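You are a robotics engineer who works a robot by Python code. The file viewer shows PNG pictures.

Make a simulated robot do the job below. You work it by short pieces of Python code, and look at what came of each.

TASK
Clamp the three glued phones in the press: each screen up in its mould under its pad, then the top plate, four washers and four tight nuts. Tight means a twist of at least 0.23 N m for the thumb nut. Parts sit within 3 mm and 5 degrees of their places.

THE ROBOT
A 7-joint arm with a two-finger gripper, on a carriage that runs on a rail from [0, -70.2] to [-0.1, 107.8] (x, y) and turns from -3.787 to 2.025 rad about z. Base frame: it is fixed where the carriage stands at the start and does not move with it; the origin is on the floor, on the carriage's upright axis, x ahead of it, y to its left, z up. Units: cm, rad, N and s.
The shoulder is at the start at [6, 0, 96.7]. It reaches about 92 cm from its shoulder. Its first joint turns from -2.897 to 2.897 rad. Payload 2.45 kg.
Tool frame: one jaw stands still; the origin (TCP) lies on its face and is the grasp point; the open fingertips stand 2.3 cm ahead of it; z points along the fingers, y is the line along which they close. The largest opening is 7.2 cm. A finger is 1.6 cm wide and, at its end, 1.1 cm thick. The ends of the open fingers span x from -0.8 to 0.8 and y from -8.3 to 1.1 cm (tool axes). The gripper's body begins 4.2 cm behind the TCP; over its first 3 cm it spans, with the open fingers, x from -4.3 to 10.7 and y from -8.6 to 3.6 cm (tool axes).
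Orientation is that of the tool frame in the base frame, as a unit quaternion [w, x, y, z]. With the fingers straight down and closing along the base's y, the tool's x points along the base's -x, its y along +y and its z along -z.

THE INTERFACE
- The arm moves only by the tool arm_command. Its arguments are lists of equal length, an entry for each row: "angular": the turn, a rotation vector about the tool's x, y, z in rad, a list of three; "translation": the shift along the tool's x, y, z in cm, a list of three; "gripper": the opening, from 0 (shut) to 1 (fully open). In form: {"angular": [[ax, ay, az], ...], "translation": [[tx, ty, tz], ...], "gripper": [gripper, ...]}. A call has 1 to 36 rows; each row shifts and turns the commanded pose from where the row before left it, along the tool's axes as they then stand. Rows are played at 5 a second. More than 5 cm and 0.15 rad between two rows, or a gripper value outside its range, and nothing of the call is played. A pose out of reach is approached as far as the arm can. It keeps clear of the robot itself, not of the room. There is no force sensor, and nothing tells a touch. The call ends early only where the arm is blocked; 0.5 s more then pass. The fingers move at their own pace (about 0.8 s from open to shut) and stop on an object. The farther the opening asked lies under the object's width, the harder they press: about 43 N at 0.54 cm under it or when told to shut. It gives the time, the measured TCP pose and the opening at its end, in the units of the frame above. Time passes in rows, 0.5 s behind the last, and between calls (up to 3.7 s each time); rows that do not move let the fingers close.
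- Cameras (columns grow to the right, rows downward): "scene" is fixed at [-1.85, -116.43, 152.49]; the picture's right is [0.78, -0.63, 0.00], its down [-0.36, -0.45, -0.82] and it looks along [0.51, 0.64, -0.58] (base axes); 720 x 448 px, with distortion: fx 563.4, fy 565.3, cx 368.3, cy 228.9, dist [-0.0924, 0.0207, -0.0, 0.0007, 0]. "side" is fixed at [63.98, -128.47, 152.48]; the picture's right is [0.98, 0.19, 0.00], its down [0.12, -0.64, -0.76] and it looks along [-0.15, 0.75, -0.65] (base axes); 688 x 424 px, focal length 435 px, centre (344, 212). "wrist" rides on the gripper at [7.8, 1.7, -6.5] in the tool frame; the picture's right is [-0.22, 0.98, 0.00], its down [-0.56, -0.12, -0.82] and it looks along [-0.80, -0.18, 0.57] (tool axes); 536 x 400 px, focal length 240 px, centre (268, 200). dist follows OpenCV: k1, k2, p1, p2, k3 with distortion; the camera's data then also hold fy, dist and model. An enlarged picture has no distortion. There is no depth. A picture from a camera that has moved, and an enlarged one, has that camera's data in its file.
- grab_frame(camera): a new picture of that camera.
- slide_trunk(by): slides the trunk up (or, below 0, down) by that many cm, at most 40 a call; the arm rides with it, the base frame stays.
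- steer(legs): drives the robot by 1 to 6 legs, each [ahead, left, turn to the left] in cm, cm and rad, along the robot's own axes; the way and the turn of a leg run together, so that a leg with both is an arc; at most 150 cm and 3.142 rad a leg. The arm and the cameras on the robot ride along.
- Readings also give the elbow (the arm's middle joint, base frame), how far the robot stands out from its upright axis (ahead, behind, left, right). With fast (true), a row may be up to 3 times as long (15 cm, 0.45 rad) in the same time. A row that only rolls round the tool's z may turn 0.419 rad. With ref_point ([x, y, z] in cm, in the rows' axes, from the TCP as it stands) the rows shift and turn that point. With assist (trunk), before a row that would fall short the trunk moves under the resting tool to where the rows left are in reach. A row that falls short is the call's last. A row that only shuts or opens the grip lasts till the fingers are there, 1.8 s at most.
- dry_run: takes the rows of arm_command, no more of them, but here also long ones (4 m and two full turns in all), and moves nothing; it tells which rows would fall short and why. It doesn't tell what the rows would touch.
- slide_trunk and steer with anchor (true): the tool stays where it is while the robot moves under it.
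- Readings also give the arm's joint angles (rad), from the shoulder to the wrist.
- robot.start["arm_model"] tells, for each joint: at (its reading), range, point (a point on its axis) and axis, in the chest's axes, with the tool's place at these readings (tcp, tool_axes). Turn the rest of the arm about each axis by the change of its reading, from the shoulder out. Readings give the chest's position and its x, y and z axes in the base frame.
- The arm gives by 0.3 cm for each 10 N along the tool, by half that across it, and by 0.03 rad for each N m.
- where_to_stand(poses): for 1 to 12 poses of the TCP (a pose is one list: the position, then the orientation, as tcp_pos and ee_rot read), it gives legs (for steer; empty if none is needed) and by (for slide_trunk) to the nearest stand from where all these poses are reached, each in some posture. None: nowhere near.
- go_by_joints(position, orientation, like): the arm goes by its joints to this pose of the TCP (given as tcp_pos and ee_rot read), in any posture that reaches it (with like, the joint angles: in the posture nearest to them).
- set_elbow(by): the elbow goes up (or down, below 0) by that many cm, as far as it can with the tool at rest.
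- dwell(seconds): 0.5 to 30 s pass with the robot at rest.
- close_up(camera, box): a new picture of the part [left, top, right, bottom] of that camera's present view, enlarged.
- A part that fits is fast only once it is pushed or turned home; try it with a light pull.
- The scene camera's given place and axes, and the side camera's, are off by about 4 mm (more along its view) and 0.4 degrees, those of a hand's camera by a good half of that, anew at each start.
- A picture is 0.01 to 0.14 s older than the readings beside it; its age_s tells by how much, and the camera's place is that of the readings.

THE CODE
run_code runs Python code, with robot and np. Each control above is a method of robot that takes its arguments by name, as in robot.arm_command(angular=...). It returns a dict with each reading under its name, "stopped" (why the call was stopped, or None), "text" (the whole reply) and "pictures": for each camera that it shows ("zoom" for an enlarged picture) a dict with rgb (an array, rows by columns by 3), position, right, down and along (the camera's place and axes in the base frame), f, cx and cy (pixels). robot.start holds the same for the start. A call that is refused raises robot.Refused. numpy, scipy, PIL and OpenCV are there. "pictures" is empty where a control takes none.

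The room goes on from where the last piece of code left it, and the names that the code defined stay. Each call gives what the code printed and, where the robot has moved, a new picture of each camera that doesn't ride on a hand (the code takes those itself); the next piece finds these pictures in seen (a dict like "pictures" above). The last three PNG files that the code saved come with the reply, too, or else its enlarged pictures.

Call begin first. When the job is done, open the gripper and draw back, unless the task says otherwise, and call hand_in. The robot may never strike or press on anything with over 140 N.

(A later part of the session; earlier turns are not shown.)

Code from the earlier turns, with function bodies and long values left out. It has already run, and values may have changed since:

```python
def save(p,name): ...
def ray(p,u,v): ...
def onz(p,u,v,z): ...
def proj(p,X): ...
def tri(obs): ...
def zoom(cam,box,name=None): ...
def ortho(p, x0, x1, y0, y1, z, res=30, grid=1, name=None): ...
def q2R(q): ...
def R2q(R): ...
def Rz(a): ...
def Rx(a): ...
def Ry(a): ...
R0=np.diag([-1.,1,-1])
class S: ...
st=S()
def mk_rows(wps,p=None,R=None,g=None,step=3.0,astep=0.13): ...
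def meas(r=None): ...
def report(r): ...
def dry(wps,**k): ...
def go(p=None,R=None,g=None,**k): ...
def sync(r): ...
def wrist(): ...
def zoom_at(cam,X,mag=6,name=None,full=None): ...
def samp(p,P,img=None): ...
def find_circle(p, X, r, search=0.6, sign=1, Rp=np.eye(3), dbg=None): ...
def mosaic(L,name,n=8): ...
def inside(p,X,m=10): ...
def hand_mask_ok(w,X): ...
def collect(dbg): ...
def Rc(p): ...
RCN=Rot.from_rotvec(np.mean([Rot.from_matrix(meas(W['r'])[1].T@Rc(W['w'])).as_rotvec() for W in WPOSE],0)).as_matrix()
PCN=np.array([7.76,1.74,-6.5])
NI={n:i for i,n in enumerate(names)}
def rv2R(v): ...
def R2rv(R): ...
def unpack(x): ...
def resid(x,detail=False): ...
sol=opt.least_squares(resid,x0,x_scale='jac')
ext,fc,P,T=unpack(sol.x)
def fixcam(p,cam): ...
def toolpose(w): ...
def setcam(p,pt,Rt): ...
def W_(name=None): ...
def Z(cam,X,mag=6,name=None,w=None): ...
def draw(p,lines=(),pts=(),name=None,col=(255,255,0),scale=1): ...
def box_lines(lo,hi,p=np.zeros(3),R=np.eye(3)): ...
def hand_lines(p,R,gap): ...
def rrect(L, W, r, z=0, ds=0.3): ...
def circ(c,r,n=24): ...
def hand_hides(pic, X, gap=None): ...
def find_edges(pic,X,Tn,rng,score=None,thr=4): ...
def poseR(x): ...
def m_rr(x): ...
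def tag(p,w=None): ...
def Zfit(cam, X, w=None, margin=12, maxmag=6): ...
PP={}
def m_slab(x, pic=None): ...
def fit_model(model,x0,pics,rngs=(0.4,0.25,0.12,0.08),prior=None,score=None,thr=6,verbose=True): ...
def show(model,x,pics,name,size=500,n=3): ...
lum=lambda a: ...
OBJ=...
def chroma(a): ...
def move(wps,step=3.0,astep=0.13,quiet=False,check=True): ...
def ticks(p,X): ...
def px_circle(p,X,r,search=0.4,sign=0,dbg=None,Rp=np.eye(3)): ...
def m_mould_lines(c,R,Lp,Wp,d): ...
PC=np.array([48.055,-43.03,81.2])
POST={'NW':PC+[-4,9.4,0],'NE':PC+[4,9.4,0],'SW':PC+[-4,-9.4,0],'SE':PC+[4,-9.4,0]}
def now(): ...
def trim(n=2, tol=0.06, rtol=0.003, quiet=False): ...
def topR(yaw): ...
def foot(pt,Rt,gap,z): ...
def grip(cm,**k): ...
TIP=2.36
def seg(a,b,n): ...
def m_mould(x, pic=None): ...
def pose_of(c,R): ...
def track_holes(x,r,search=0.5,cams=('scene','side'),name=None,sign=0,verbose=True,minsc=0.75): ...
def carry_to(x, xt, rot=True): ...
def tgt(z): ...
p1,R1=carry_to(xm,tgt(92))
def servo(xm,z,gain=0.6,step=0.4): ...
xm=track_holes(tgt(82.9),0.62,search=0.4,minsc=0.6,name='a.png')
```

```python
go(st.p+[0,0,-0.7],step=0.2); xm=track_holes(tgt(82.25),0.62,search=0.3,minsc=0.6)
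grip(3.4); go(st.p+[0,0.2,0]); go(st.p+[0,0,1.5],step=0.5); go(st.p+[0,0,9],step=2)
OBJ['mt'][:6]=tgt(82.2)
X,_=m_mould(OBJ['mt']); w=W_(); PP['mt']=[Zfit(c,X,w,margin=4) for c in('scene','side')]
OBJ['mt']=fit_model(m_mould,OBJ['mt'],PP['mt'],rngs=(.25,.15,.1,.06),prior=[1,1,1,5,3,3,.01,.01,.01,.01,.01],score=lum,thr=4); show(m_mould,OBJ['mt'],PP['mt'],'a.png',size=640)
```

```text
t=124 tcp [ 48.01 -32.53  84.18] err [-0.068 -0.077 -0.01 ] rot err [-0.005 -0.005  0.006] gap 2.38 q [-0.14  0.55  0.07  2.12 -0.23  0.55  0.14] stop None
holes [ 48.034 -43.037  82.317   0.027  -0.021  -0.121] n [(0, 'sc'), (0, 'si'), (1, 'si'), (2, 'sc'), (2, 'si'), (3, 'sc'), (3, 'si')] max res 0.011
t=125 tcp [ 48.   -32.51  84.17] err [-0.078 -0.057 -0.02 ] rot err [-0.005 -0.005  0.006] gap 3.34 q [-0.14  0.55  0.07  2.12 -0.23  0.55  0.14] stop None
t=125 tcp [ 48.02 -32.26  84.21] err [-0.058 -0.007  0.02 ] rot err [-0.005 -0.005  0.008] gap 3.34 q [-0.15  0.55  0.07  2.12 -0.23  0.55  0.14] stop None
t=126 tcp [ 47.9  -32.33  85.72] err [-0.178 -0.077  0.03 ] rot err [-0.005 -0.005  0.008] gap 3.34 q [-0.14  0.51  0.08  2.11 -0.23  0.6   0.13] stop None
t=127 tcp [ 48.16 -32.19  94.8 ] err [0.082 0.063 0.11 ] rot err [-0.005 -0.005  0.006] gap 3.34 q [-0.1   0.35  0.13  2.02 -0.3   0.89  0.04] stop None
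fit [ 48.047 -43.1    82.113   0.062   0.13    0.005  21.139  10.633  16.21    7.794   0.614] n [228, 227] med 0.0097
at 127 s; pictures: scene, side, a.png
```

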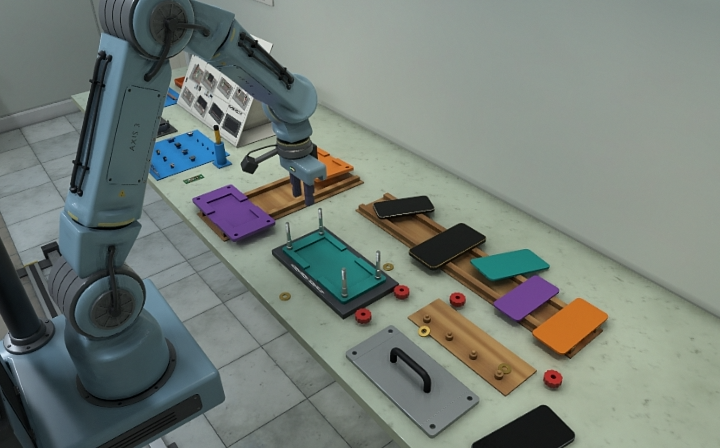

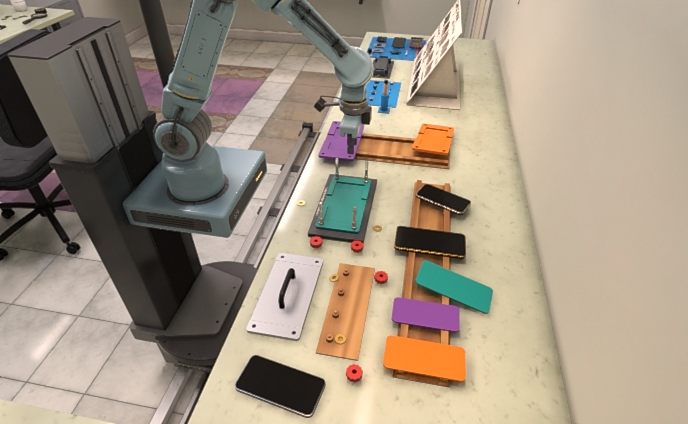

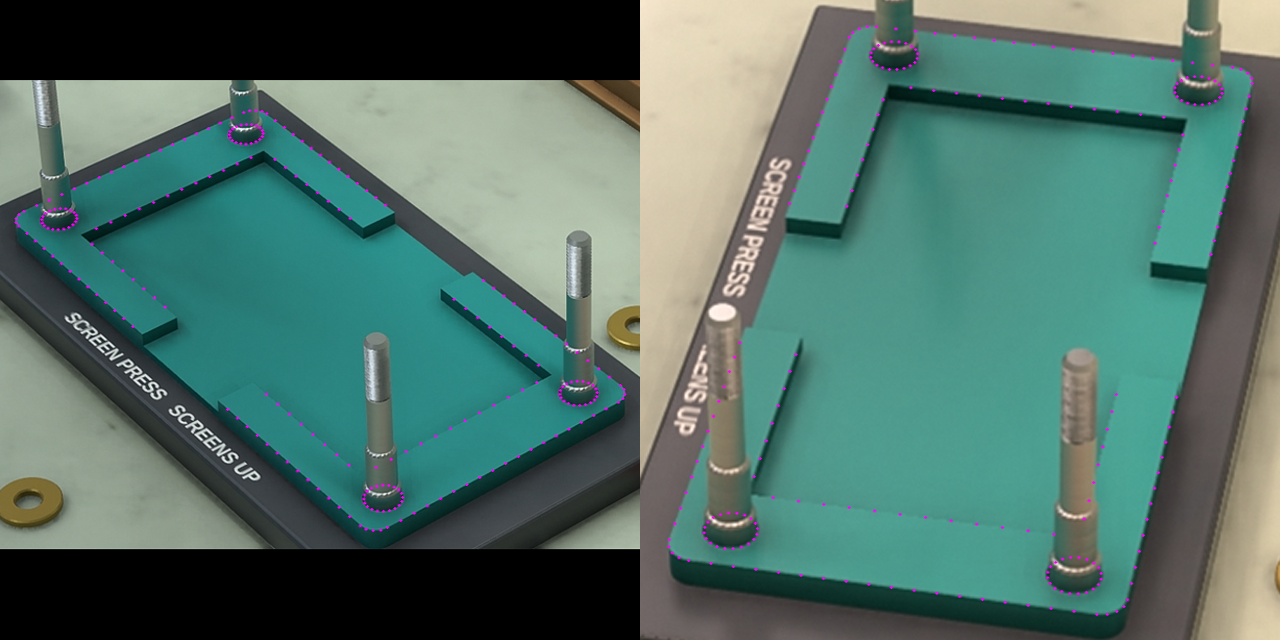

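```python
move([([58,-44,95],R0@Ry(10),1.0),([62,-45,91],R0@Ry(10))],step=2.5); w=W_()
def rack_lines(x0,x1,x2,x3,zt=81.4,zf=80.3,y0=-87.5,y1=-30.6):
    L=[[[x,y0,zt],[x,y1,zt]] for x in(x0,x1,x2,x3)]+[[[x,y0,zf],[x,y1,zf]] for x in(x0,x2)]
    return [np.linspace(a,b,60) for a,b in np.array(L)]
RL=rack_lines(65.4,66.8,73.3,74.7)
def vis(L,p): return [l[(l-p['position'])@p['along']>3] for l in L]
z=Zfit('wrist',np.array([[64,-41,81.4],[76,-52,81.4],[64,-52,81.4]]),w); draw(z,vis(RL,z),name='a.png',scale=2)
z=Z('side',[70,-62,81],5); draw(z,RL,name='b.png',scale=1.6)
z=Z('scene',[70,-60,81],5); draw(z,RL,name='c.png',scale=1.6)
```

```text
t=130 tcp [ 62.09 -44.98  90.96] err [ 0.09  0.02 -0.04] rot err [ 0.003 -0.004  0.006] gap 7.16 q [ 0.11  0.74  0.08  1.43 -0.45  1.35 -0.41] stop None
at 130 s; pictures: scene, side, a.png, b.png, c.png
```

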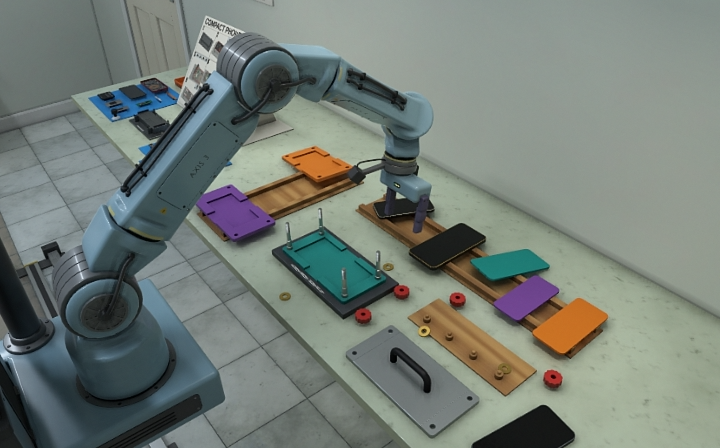

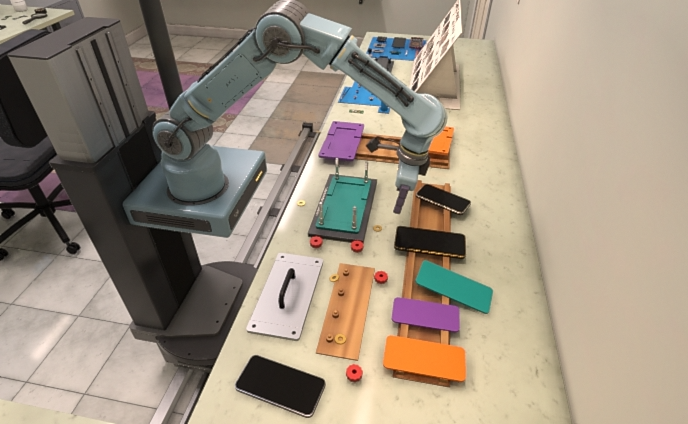

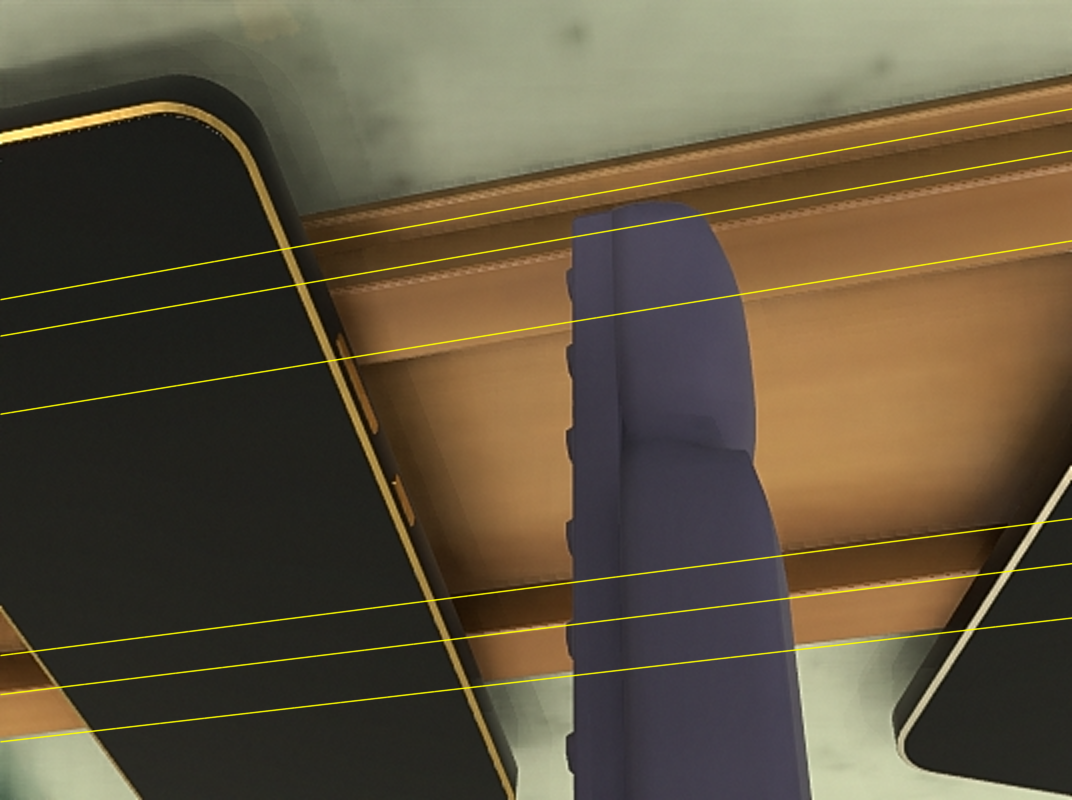

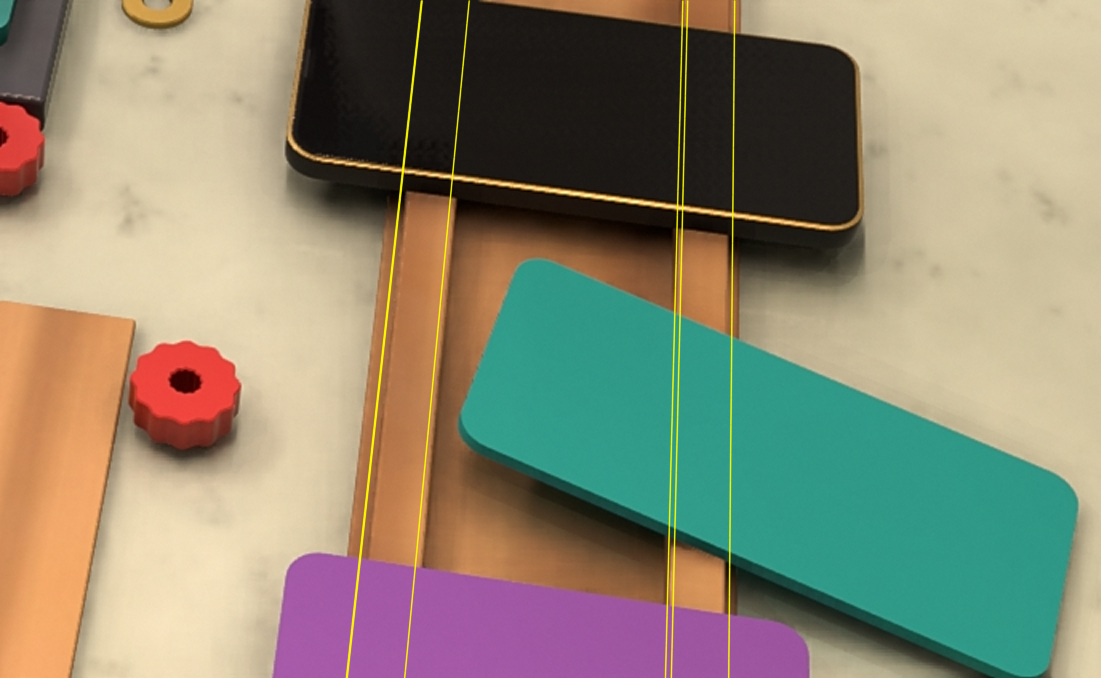

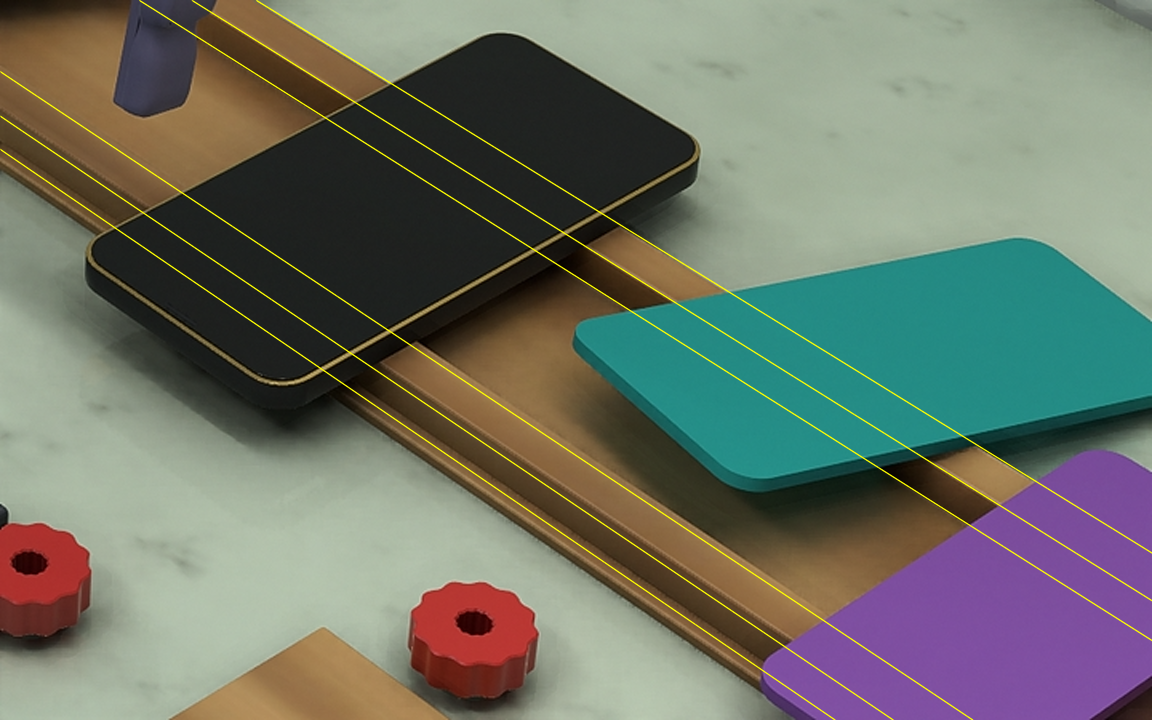

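```python
def box_pts(lo,hi,ds=0.4):
    ax=[np.linspace(a,b,max(2,int(np.ceil((b-a)/ds))+1)) for a,b in zip(lo,hi)]
    G=np.stack(np.meshgrid(*ax,indexing='ij'),-1); m=np.ones(G.shape[:3],bool); m[1:-1,1:-1,1:-1]=False
    return G[m]
def cyl_pts(r,z0,z1,ds=0.5):
    a=np.linspace(0,2*np.pi,int(2*np.pi*r/ds),endpoint=False); z=np.linspace(z0,z1,int(abs(z1-z0)/ds)+2)
    return np.array([[r*np.cos(t),r*np.sin(t),zz] for t in a for zz in z])
FING=box_pts([-.85,0,-4.2],[.85,1,2.33],0.2); FING[:,1]*=np.interp(2.33-FING[:,2],[0,.4,1.5,3.5,6.6],[.9,1.15,1.35,1.6,1.6])
CAMB=box_pts([-1.45,-1.45,-2.7],[1.45,1.45,0.0])@RCN.T+PCN
sph=np.random.RandomState(0).randn(1500,3); sph/=np.linalg.norm(sph,axis=1,keepdims=True)
BODY={'body':box_pts([-2.05,-8.1,-7.3],[2.05,2.65,-4.2]),'bbox':box_pts([-4.3,-1.75,-8.4],[-2,1.75,-5.0]),'flange':cyl_pts(3.65,-7.2,-10.5),'neck':cyl_pts(4.4,-10.5,-15),
      'wrist':sph*6.5+[0,0,-18.2],'cam':CAMB,'bracket':np.concatenate([box_pts([-.5,-.5,-.5],[.5,.5,.5],.5)+np.array([3.4,.8,-8.8])*(1-s)+np.array([8.3,1.9,-7.8])*s for s in np.linspace(0,1,8)])}
def hand_pts(gap):
    d=dict(BODY); d['fixed']=FING; d['moving']=FING*[1,-1,1]-[0,gap,0]; return d
def sd_box(P,lo,hi):
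    q=np.abs(P-(np.array(lo)+hi)/2)-(np.array(hi)-lo)/2; return np.linalg.norm(np.maximum(q,0),axis=1)+np.minimum(q.max(1),0)
def sd_cyl(P,c,r,z0,z1):
    q=np.stack([np.hypot(P[:,0]-c[0],P[:,1]-c[1])-r,np.abs(P[:,2]-(z0+z1)/2)-(z1-z0)/2],1); return np.linalg.norm(np.maximum(q,0),axis=1)+np.minimum(q.max(1),0)
def sd_slab(P,x):
    Q=(P-x[:3])@poseR(x); r=x[8]; a=sd_box(Q*[1,1,0],[-x[7]/2+r,-x[6]/2+r,-9],[x[7]/2-r,x[6]/2-r,9])-r
    q=np.stack([a,np.abs(Q[:,2]+x[9]/2)-x[9]/2],1); return np.linalg.norm(np.maximum(q,0),axis=1)+np.minimum(q.max(1),0)
WORLD={'table':lambda P:sd_box(P,[32.5,-130,70],[100,120,80.03]),'base':lambda P:sd_box(P,[41.3,-55.6,80],[54.8,-30.5,81.2]),
 'stack':lambda P:sd_box(P,[42.7,-53.65,81],[53.4,-32.4,st.stack]),
 'posts':lambda P:np.min([np.minimum(sd_cyl(P,c,.4,81,88.5),sd_cyl(P,c,.55,81,84.1)) for c in POST.values()],0),
 'railW':lambda P:sd_box(P,[65.6,-87.5,80],[66.95,-30.6,81.45]),'railE':lambda P:sd_box(P,[73.2,-87.5,80],[74.55,-30.6,81.45]),'floor':lambda P:sd_box(P,[65,-87.5,80],[75.1,-30.6,80.32]),
 'mrack':lambda P:sd_box(P,[36,-21.5,80],[74,-6,81.45]),'mp':lambda P:sd_box(P,[36.2,-23.7,81.4],[46.9,-2.4,82.33]),'mo':lambda P:sd_box(P,[63,-17.5,80],[76,4,83.8]),
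 'plate':lambda P:np.minimum(sd_box(P,[36.2,-83.8,80],[46.9,-62.4,80.75]),sd_box(P,[40.9,-78.5,80],[42.2,-67.7,84.3])),'pegs':lambda P:np.minimum(sd_box(P,[50.6,-85,80],[58.6,-62.4,80.32]),sd_box(P,[51.8,-82.5,80],[53.4,-64.5,82]))}
st.stack=82.12
for n in('n1','n2','n3','n4'): WORLD[n]=(lambda c:lambda P:sd_cyl(P,c,1.5,80,81.6))(unpack(sol.x)[2][NI[n]] if False else P[NI[n]].copy())
OBJ['small']=np.array([72.6,-36.9,82.38,64.7,0,0,13.1,6.4,.9,.93]); OBJ['big']=np.array([70.08,-53.6,82.4,90,0,0,16.05,7.6,.9,.95])
for k in('small','big','pad_t','pad_p','pad_o'): WORLD[k]=(lambda k:lambda P:sd_slab(P,OBJ[k]))(k)
def clear(p,R,gap,skip=(),thr=1.2,pr=True):
    out=[]
    for hn,Q in hand_pts(gap).items():
        Pw=Q@R.T+p
        for wn,f in WORLD.items():
            if wn in skip: continue
            d=f(Pw).min()
            if d<thr: out.append((round(float(d),2),hn,wn))
    out.sort()
    if pr: print(out)
    return out
def pinchR(psi,al):
    c,s,ca,sa=np.cos(np.radians(psi)),np.sin(np.radians(psi)),np.cos(np.radians(al)),np.sin(np.radians(al))
    z=np.array([c*ca,s*ca,-sa]); y=np.array([-c*sa,-s*sa,-ca]); return np.stack([np.cross(y,z),y,z],1)
def pinch_pose(edge,psi,al,e,under=0.0):
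    R=pinchR(psi,al); return np.array(edge)+R[:,2]*(e-2.33)+R[:,1]*under,R
for al in(25,30,35,40):
    print(al,end=' '); clear(*pinch_pose([68.4,-48.3,82.4],-15,al,1.8),3,skip=('big',))
x=OBJ['pad_t']; Rp=poseR(x); edge=x[:3]+Rp@[0,x[6]/2,-0.4]; print(edge)
for al in(25,30,35,40):
    print(al,end=' '); clear(*pinch_pose(edge,x[3]-90,al,1.8),3,skip=('pad_t','big'))
z=Z('side',w['pt']+w['Rt']@[3,0,-8],4); draw(z,box_lines([-1.45,-1.45,-2.7],[1.45,1.45,0],w['pt']+w['Rt']@PCN,w['Rt']@RCN),name='a.png',scale=1.5)
```

```text
25 [(-0.05, 'fixed', 'railW'), (0.45, 'fixed', 'floor'), (0.74, 'fixed', 'table')]
30 [(0.04, 'fixed', 'railW'), (0.38, 'fixed', 'floor'), (0.67, 'fixed', 'table')]
35 [(0.08, 'fixed', 'railW'), (0.31, 'fixed', 'floor'), (0.6, 'fixed', 'table')]
40 [(0.11, 'fixed', 'railW'), (0.23, 'fixed', 'floor'), (0.52, 'fixed', 'table')]
[ 68.052 -64.018  82.686]
25 [(0.1, 'fixed', 'railW'), (0.73, 'fixed', 'floor'), (0.96, 'body', 'n3'), (1.02, 'fixed', 'table')]
30 [(0.14, 'fixed', 'railW'), (0.67, 'fixed', 'floor'), (0.96, 'fixed', 'table')]
35 [(0.18, 'fixed', 'railW'), (0.6, 'fixed', 'floor'), (0.89, 'fixed', 'table')]
40 [(0.18, 'fixed', 'railW'), (0.52, 'fixed', 'floor'), (0.81, 'fixed', 'table')]
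at 130 s; pictures: a.png
```

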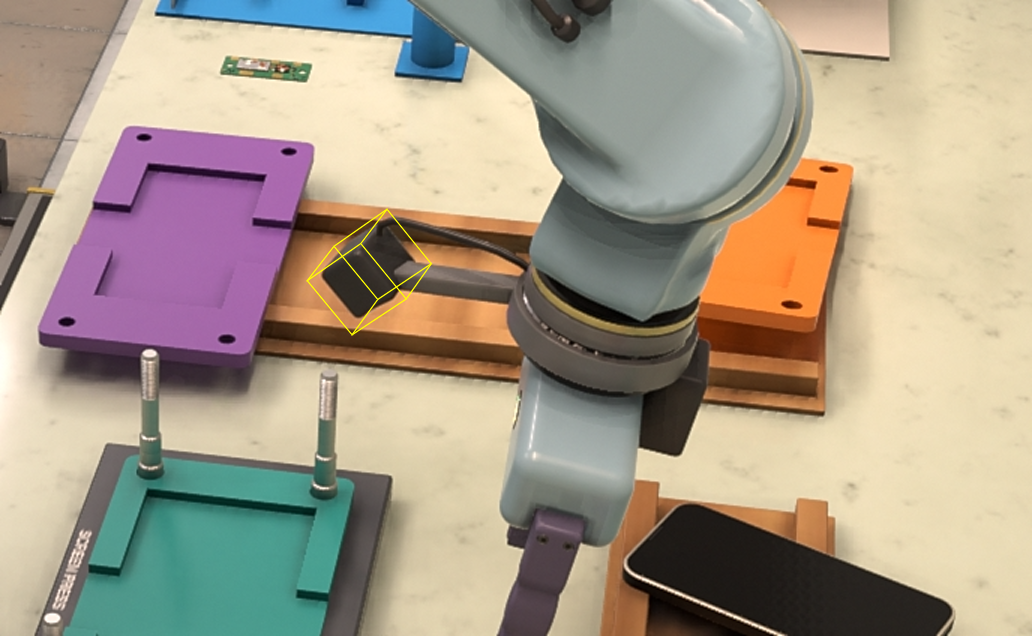

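```python
def push_side(c,psi,off):
    u=np.array([np.cos(np.radians(psi)),np.sin(np.radians(psi)),0]); n=np.array([-u[1],u[0],0])
    p=np.array([c[0],c[1],81.62+TIP])+2.0*u-(3.8+0.85+off)*n; return p,topR(psi-90)
p,R=push_side([70.08,-53.6],0,0.5); clear(p,R,7.2)
move([([66,-50,93],topR(-45)),(p+[0,0,8],R),(p+[0,0,2.2],R)],step=2.5); trim()
w=W_(); z=Z('side',p+[-3,0,-1],6); draw(z,foot(w['pt'],w['Rt'],7.2,81.6),name='a.png',scale=1.5); save(w,'b.png')
```

```text
[(0.3, 'fixed', 'railE'), (0.5, 'fixed', 'big'), (0.5, 'moving', 'big'), (0.75, 'moving', 'railW')]
t=134 tcp [ 71.98 -58.76  86.24] err [-0.1  -0.01  0.06] rot err [ 0.004 -0.004  0.006] gap 7.16 q [ 0.15  1.06 -0.29  0.93 -0.12  1.4   0.76] stop None
trim 1 err [-0.021  0.009  0.058] rot [-0.004  0.002 -0.005]
at 135 s; pictures: scene, side, a.png, b.png
```

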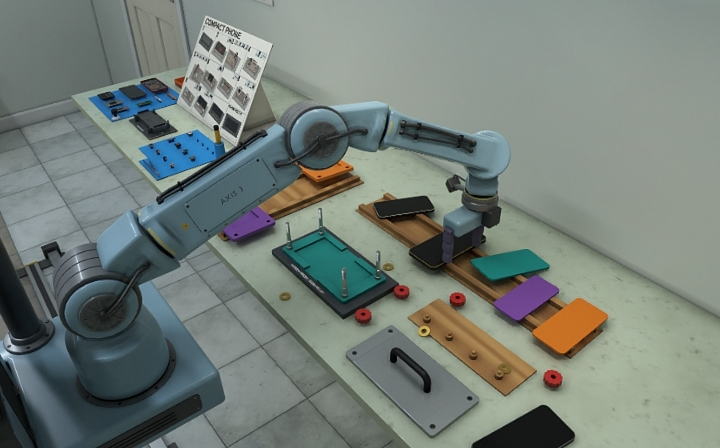

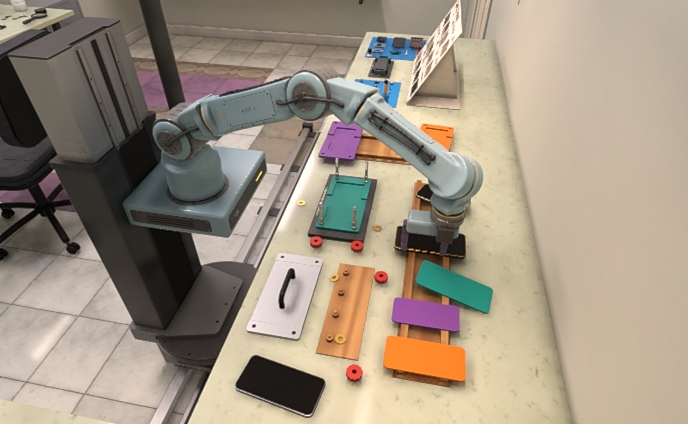

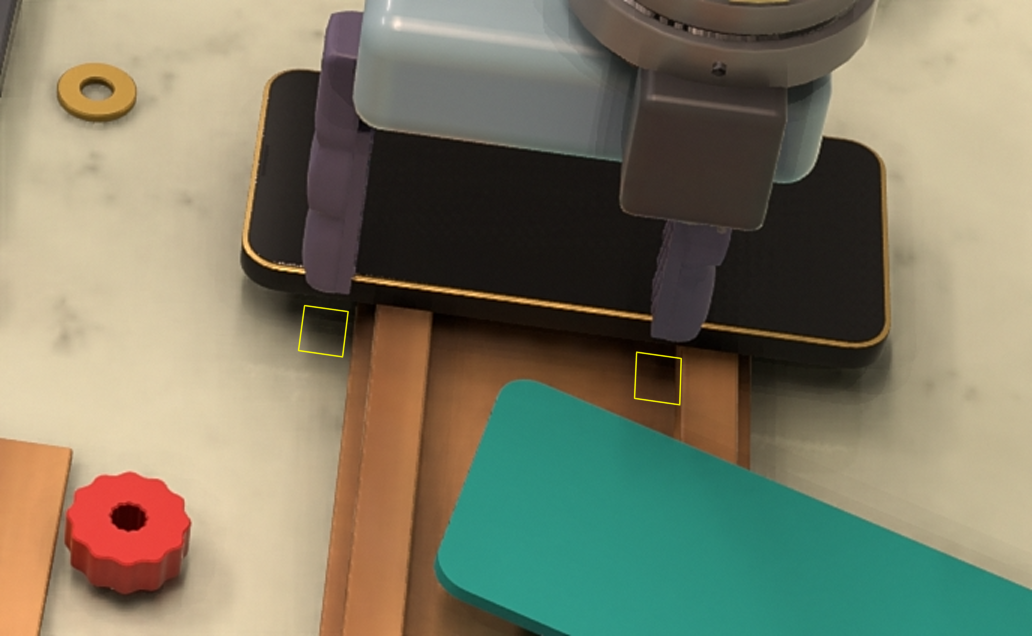

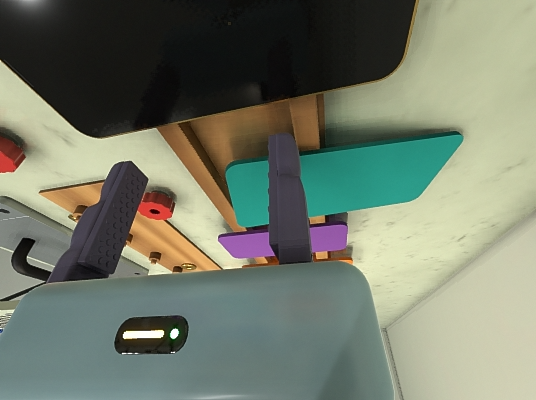

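```python
go(p+[0,0,0.08],R,step=0.6)
wps=[]
for s in np.linspace(0,1,9):
    pp,RR=push_side([70.08,-53.6+4.9*s],-15*s,0); wps.append((pp+[0,0,0.08],RR))
move(wps,step=0.35)
pp,RR=push_side([70.08,-48.7],-15,0.6); move([(pp+[0,0,0.1],RR),(pp+[0,0,4],RR)],step=0.7)
go([64,-52,94],topR(-95),step=2); w=W_('b.png')
x=np.array([70.08,-48.7,82.4,75,0,0,16.05,7.6,.9,.95]); X,_=m_slab(x); PP['big']=[Zfit(c,X,w,margin=6) for c in('scene','side','wrist')]
PRI2=[1,1,1,5,3,3,.02,.02,.02,.02]
x=fit_model(m_slab,x,PP['big'],rngs=(.5,.3,.2,.12,.08),prior=PRI2,score=lum); show(m_slab,x,PP['big'],'a.png')
```

```text
t=136 tcp [ 72.09 -58.71  83.92] err [ 0.01  0.04 -0.14] rot err [-0.004  0.001 -0.004] gap 7.16 q [ 0.14  1.09 -0.29  0.94 -0.1   1.35  0.79] stop None
t=140 tcp [ 70.73 -53.74  84.08] err [-0.078 -0.031  0.02 ] rot err [-0.003 -0.002  0.005] gap 7.16 q [ 0.03  1.02 -0.36  1.11  0.    1.25  1.09] stop None
t=142 tcp [ 70.56 -54.35  87.91] err [-0.093 -0.061 -0.07 ] rot err [-0.    -0.003  0.005] gap 7.16 q [ 0.03  0.98 -0.37  1.09 -0.04  1.34  1.06] stop None
t=143 tcp [ 63.93 -52.09  93.93] err [-0.07 -0.09 -0.07] rot err [-0.    -0.003 -0.002] gap 7.16 q [-0.02  0.72 -0.35  1.4  -0.08  1.24  0.93] stop None
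fit [ 70.614 -48.703  82.288  75.225  -0.06    0.903  16.023   7.583   0.906   0.927] n [121, 117, 49] med 0.0112
at 143 s; pictures: scene, side, b.png, a.png
```

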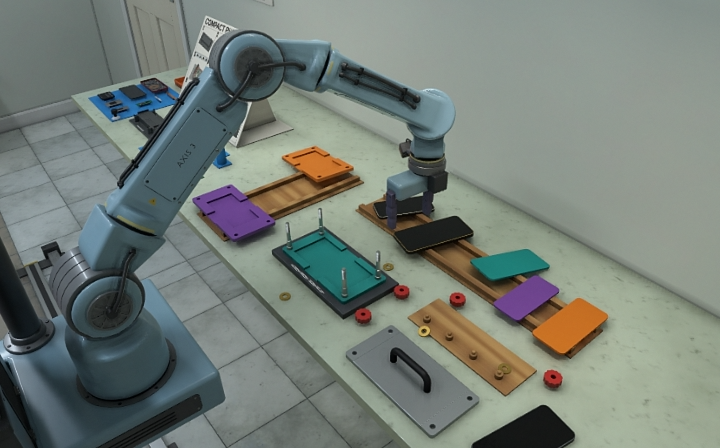

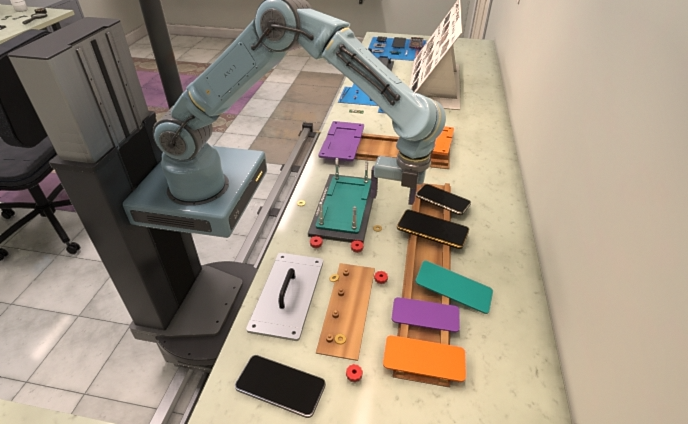

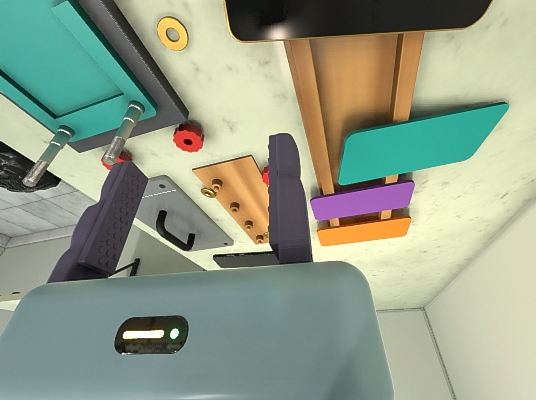

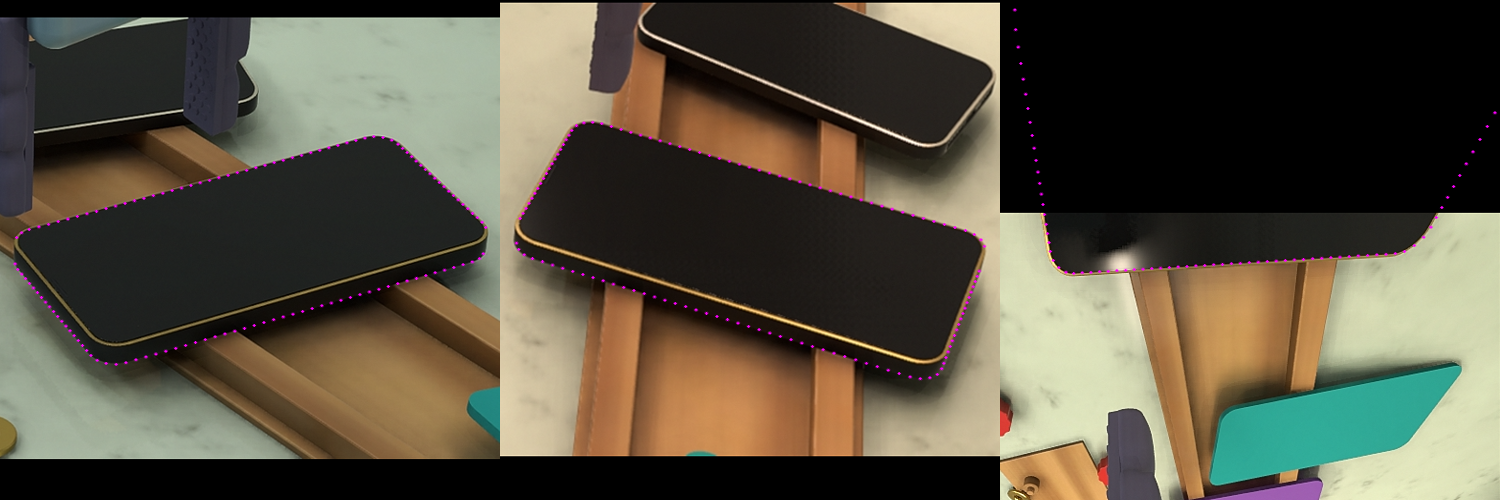

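```python
OBJ['big']=x; psi=x[3]-90; u=Rz(psi)[:,0]; n=Rz(psi)[:,1]
def push_end(s): 
    p=x[:3]-u*(8.03+0.85-s)+n*1.5; p[2]=81.68+TIP; return p
R=topR(psi)
for s in(-0.6,2,4,5.9): clear(push_end(s),R,3,skip=('big',))
move([(push_end(-0.7)+[0,0,10],R,3/7.2),(push_end(-0.7)+[0,0,2],R)],step=2); trim()
go(push_end(-0.7),step=0.6); go(push_end(3.4),step=0.35); go(push_end(4.8),step=0.15)
Z('scene',[72,-49,82],5,name='a.png'); W_('b.png')
```

```text
[]
[(0.33, 'fixed', 'railW')]
[(0.26, 'fixed', 'railW'), (0.26, 'moving', 'railW')]
[(0.26, 'moving', 'railW'), (0.43, 'fixed', 'railW')]
t=147 tcp [ 61.64 -44.71  86.07] err [-0.094  0.099  0.03 ] rot err [ 0.001 -0.004 -0.001] gap 3.05 q [ 0.07  0.73  0.01  1.62 -0.25  0.91 -0.04] stop None
trim 1 err [ 0.095 -0.028 -0.084] rot [-0.001  0.004 -0.002]
t=149 tcp [ 61.81 -45.    83.95] err [ 0.076 -0.191 -0.09 ] rot err [-0.006 -0.001  0.007] gap 3.05 q [ 0.07  0.77  0.01  1.62 -0.24  0.87 -0.04] stop None
t=152 tcp [ 65.8  -45.81  83.9 ] err [ 0.102  0.045 -0.14 ] rot err [-0.004  0.001  0.003] gap 3.05 q [ 0.08  0.85  0.    1.44 -0.27  1.   -0.09] stop None
t=154 tcp [ 67.09 -46.34  83.98] err [ 0.038 -0.128 -0.06 ] rot err [-0.004  0.001  0.003] gap 3.05 q [ 0.09  0.88  0.    1.37 -0.29  1.04 -0.11] stop None
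at 154 s; pictures: scene, side, a.png, b.png
```

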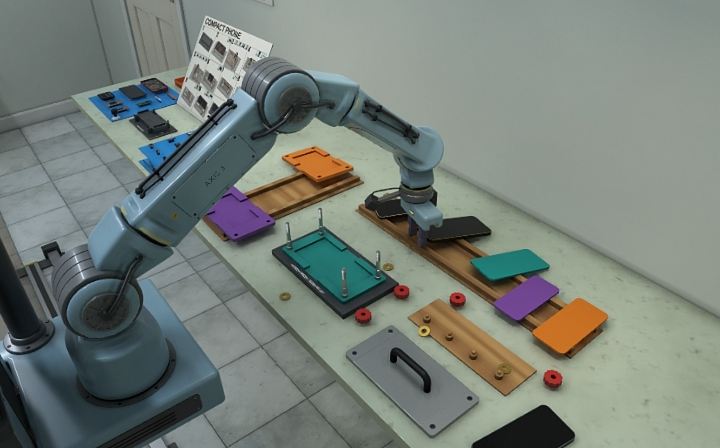

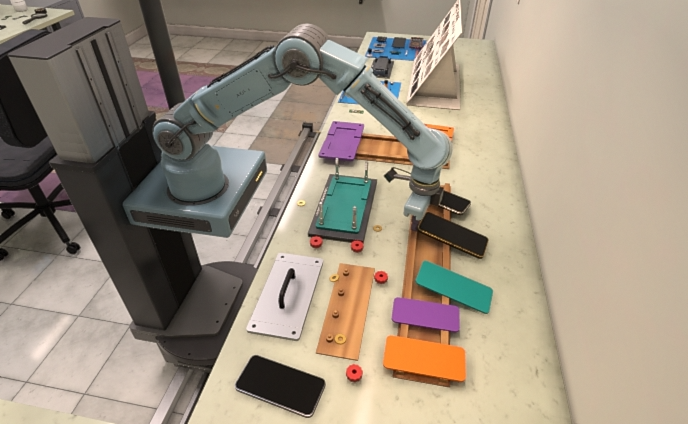

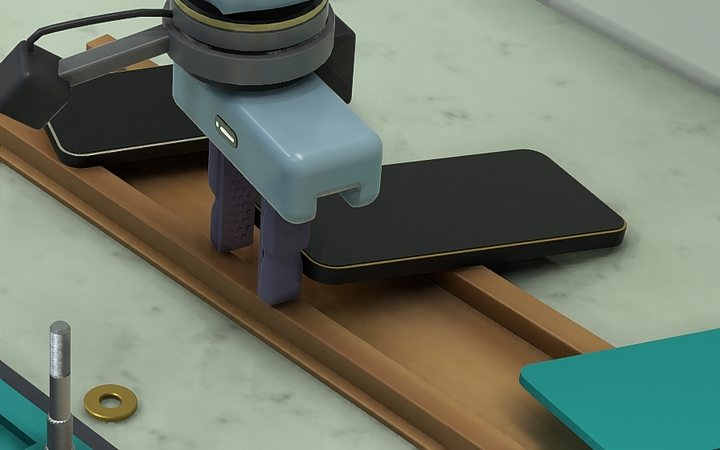

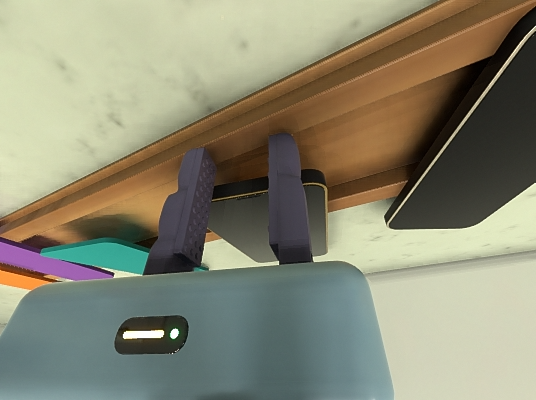

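```python
go(push_end(5.7)+[0,0,0.5],step=0.15)
go(push_end(4.9)+[0,0,0.8],step=0.3); go(push_end(3)+[0,0,6],step=1.5)
go([64,-44,94],topR(psi)@Ry(10),g=1,step=2); w=W_('b.png')
x=np.array([76.2,-50.2,82.1,75,8.5,2,16.05,7.6,.9,.93]); X,_=m_slab(x); PP['big']=[Zfit(c,X,w,margin=8) for c in('scene','side','wrist')]
x=fit_model(m_slab,x,PP['big'],rngs=(.6,.4,.3,.2,.12,.08),prior=PRI2,score=lum); show(m_slab,x,PP['big'],'a.png',size=600)
```

```text
t=156 tcp [ 67.99 -46.48  84.39] err [ 0.068 -0.039 -0.15 ] rot err [-0.004 -0.001  0.003] gap 3.05 q [ 0.09  0.89  0.    1.33 -0.3   1.08 -0.12] stop None
t=157 tcp [ 67.36 -46.33  84.8 ] err [ 0.211 -0.093 -0.04 ] rot err [-0.004 -0.001  0.005] gap 3.05 q [ 0.08  0.87  0.    1.36 -0.29  1.06 -0.11] stop None
t=158 tcp [ 65.41 -45.75  90.05] err [0.099 0.003 0.01 ] rot err [-0.004 -0.001  0.005] gap 3.05 q [ 0.08  0.76 -0.    1.42 -0.31  1.13 -0.13] stop None
t=159 tcp [ 64.04 -44.05  93.9 ] err [ 0.04 -0.05 -0.1 ] rot err [ 0.003 -0.007 -0.   ] gap 7.19 q [ 0.06  0.76  0.    1.3  -0.4   1.48 -0.25] stop None
fit [ 76.347 -50.03   82.01   75.164   8.642   2.831  16.032   7.573   0.906   0.905] n [120, 121, 52] med 0.0169
at 159 s; pictures: scene, side, b.png, a.png
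```

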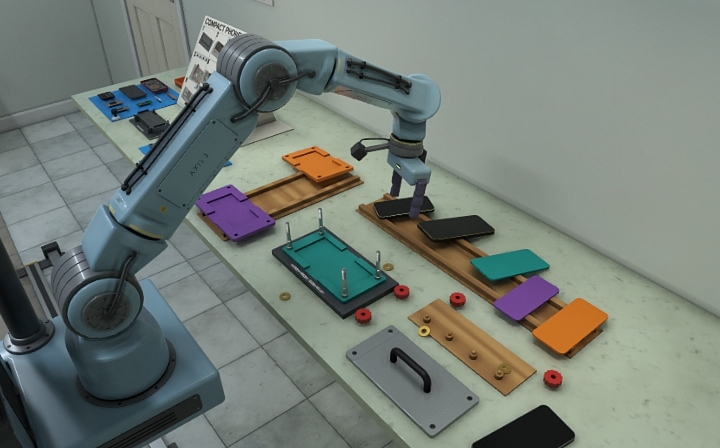

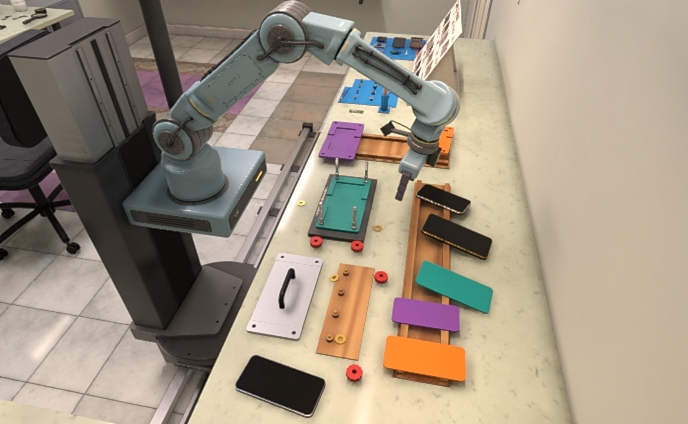

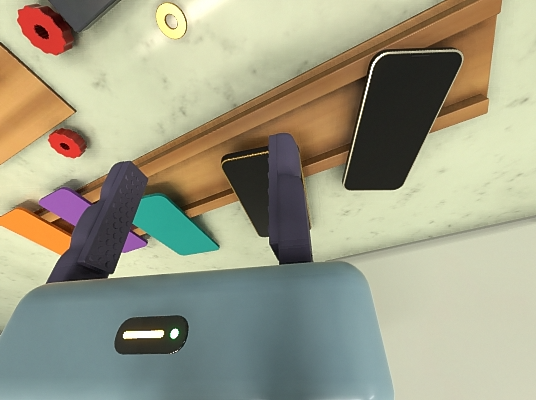

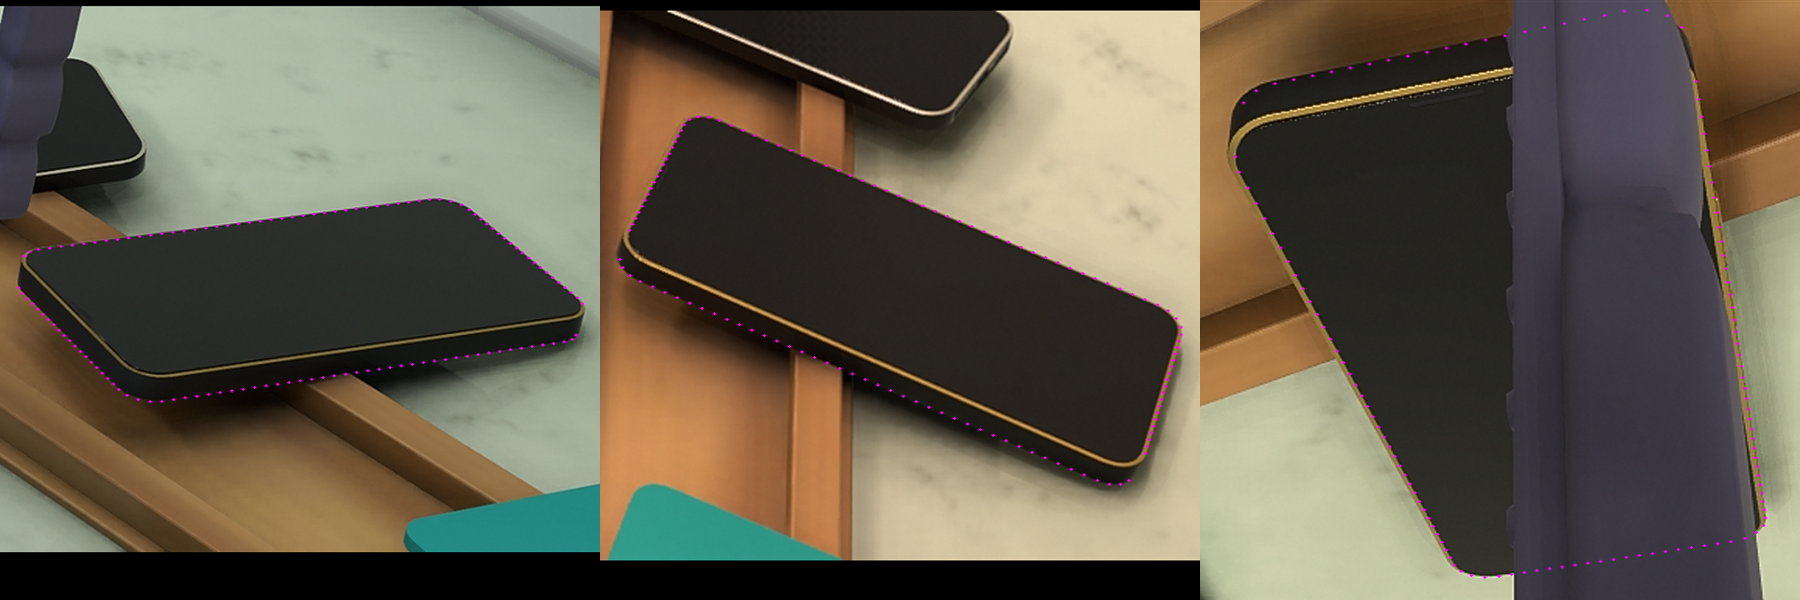

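```python
OBJ['big']=x; edge=x[:3]+poseR(x)@[0,8.01,-0.92]; psi=x[3]-90; print(edge,psi)
for al in(32,36,40):
    for e in(0,1,1.7): print(al,e,end=' '); clear(*pinch_pose(edge,psi,al,e,0.1),4,thr=1.5)
p,R=pinch_pose(edge,psi,36,-3,0.1)
dry([([64,-46,100],topR(psi+90)),(p+[0,0,12],R),(p,R),pinch_pose(edge,psi,36,1.7,0.1)])
move([([62,-46,100],topR(psi+90),4/7.2),(p+[0,0,12],R)],step=2.5)
print(st.last['elbow'])
```

```text
[ 68.547 -48.011  82.305] -14.836223662957892
32 0 [(0.07, 'fixed', 'big'), (0.16, 'fixed', 'railW'), (1.14, 'fixed', 'floor'), (1.43, 'fixed', 'table')]
32 1 [(0.01, 'fixed', 'railW'), (0.07, 'fixed', 'big'), (0.61, 'fixed', 'floor'), (0.9, 'fixed', 'table')]
32 1.7 [(-0.03, 'fixed', 'railW'), (0.11, 'fixed', 'big'), (0.24, 'fixed', 'floor'), (0.53, 'fixed', 'table')]
36 0 [(0.07, 'fixed', 'big'), (0.25, 'fixed', 'railW'), (1.18, 'fixed', 'floor'), (1.47, 'fixed', 'table')]
36 1 [(0.07, 'fixed', 'big'), (0.1, 'fixed', 'railW'), (0.59, 'fixed', 'floor'), (0.88, 'fixed', 'table')]
36 1.7 [(-0.01, 'fixed', 'railW'), (0.11, 'fixed', 'big'), (0.18, 'fixed', 'floor'), (0.47, 'fixed', 'table')]
40 0 [(0.07, 'fixed', 'big'), (0.29, 'fixed', 'railW'), (1.22, 'fixed', 'floor')]
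40 1 [(0.07, 'fixed', 'big'), (0.12, 'fixed', 'railW'), (0.58, 'fixed', 'floor'), (0.87, 'fixed', 'table')]
40 1.7 [(0.07, 'fixed', 'railW'), (0.12, 'fixed', 'big'), (0.13, 'fixed', 'floor'), (0.42, 'fixed', 'table'), (1.48, 'moving', 'big')]
every row is in reach
t=164 tcp [ 64.32 -46.85  97.37] err [-0.002  0.041  0.013] rot err [ 0.003 -0.004  0.006] gap 4.0 q [-0.57  0.6  -0.84  2.03 -0.5  -0.4  -0.49] stop None
[28.75, -29.79, 128.69]
at 164 s; pictures: scene, side
```

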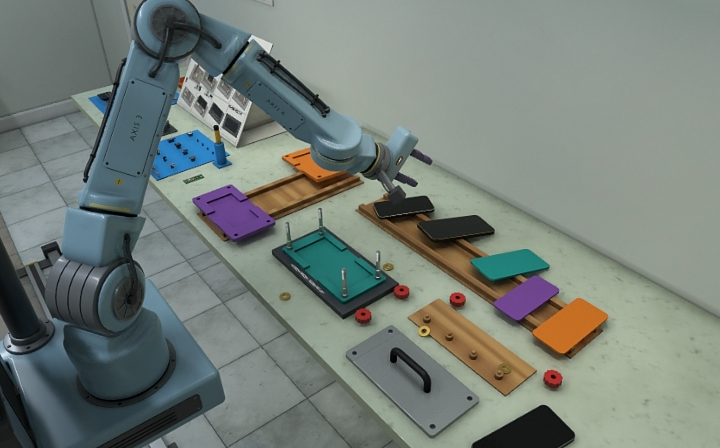

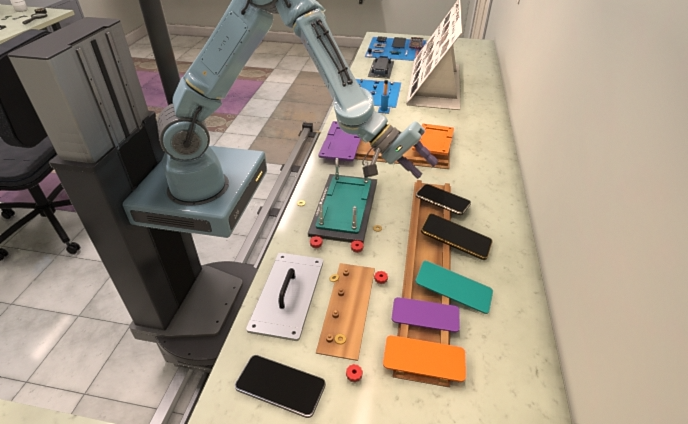

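```python
AL=37
p,R=pinch_pose(edge,psi,AL,-3,0.1)
go(p+[0,0,3],R,step=1.5); go(p,R,step=1); trim()
go(*pinch_pose(edge,psi,AL,-0.5,0.1),step=0.5); trim(1)
def look_tip(name,extra=(),w=None):
    w=w or W_(); pt,Rt=w['pt'],w['Rt']
    z=Zfit('wrist',np.array([pt+Rt@[0,2.5,4.5],pt+Rt@[0,-4,4.5],pt+Rt@[0,0,-1.5]]),w); draw(z,extra,name=name,scale=2); return z
look_tip('a.png',[m_slab(x)[0],np.array([edge+poseR(x)@[a,0,0] for a in(-1,0,1)])])
Z('side',edge+[-5,0,3],4,name='b.png')
```

```text
t=166 tcp [ 64.49 -46.92  88.28] err [ 0.116 -0.015 -0.153] rot err [0.    0.001 0.001] gap 4.0 q [-0.55  0.82 -0.82  2.07 -0.28 -0.62 -0.48] stop None
t=167 tcp [ 64.52 -46.94  85.31] err [ 0.146 -0.035 -0.123] rot err [0.    0.001 0.001] gap 4.0 q [-0.54  0.89 -0.81  2.07 -0.2  -0.68 -0.48] stop None
trim 1 err [-0.129 -0.094  0.03 ] rot [ 0.002 -0.001 -0.003]
t=169 tcp [ 66.18 -47.4   83.73] err [-0.124  0.016 -0.199] rot err [ 0.     0.001 -0.006] gap 4.0 q [-0.51  0.94 -0.79  2.   -0.19 -0.67 -0.47] stop None
trim 0 err [ 0.052 -0.044  0.139] rot [ 0.001 -0.    -0.005]
at 169 s; pictures: scene, side, a.png, b.png
```

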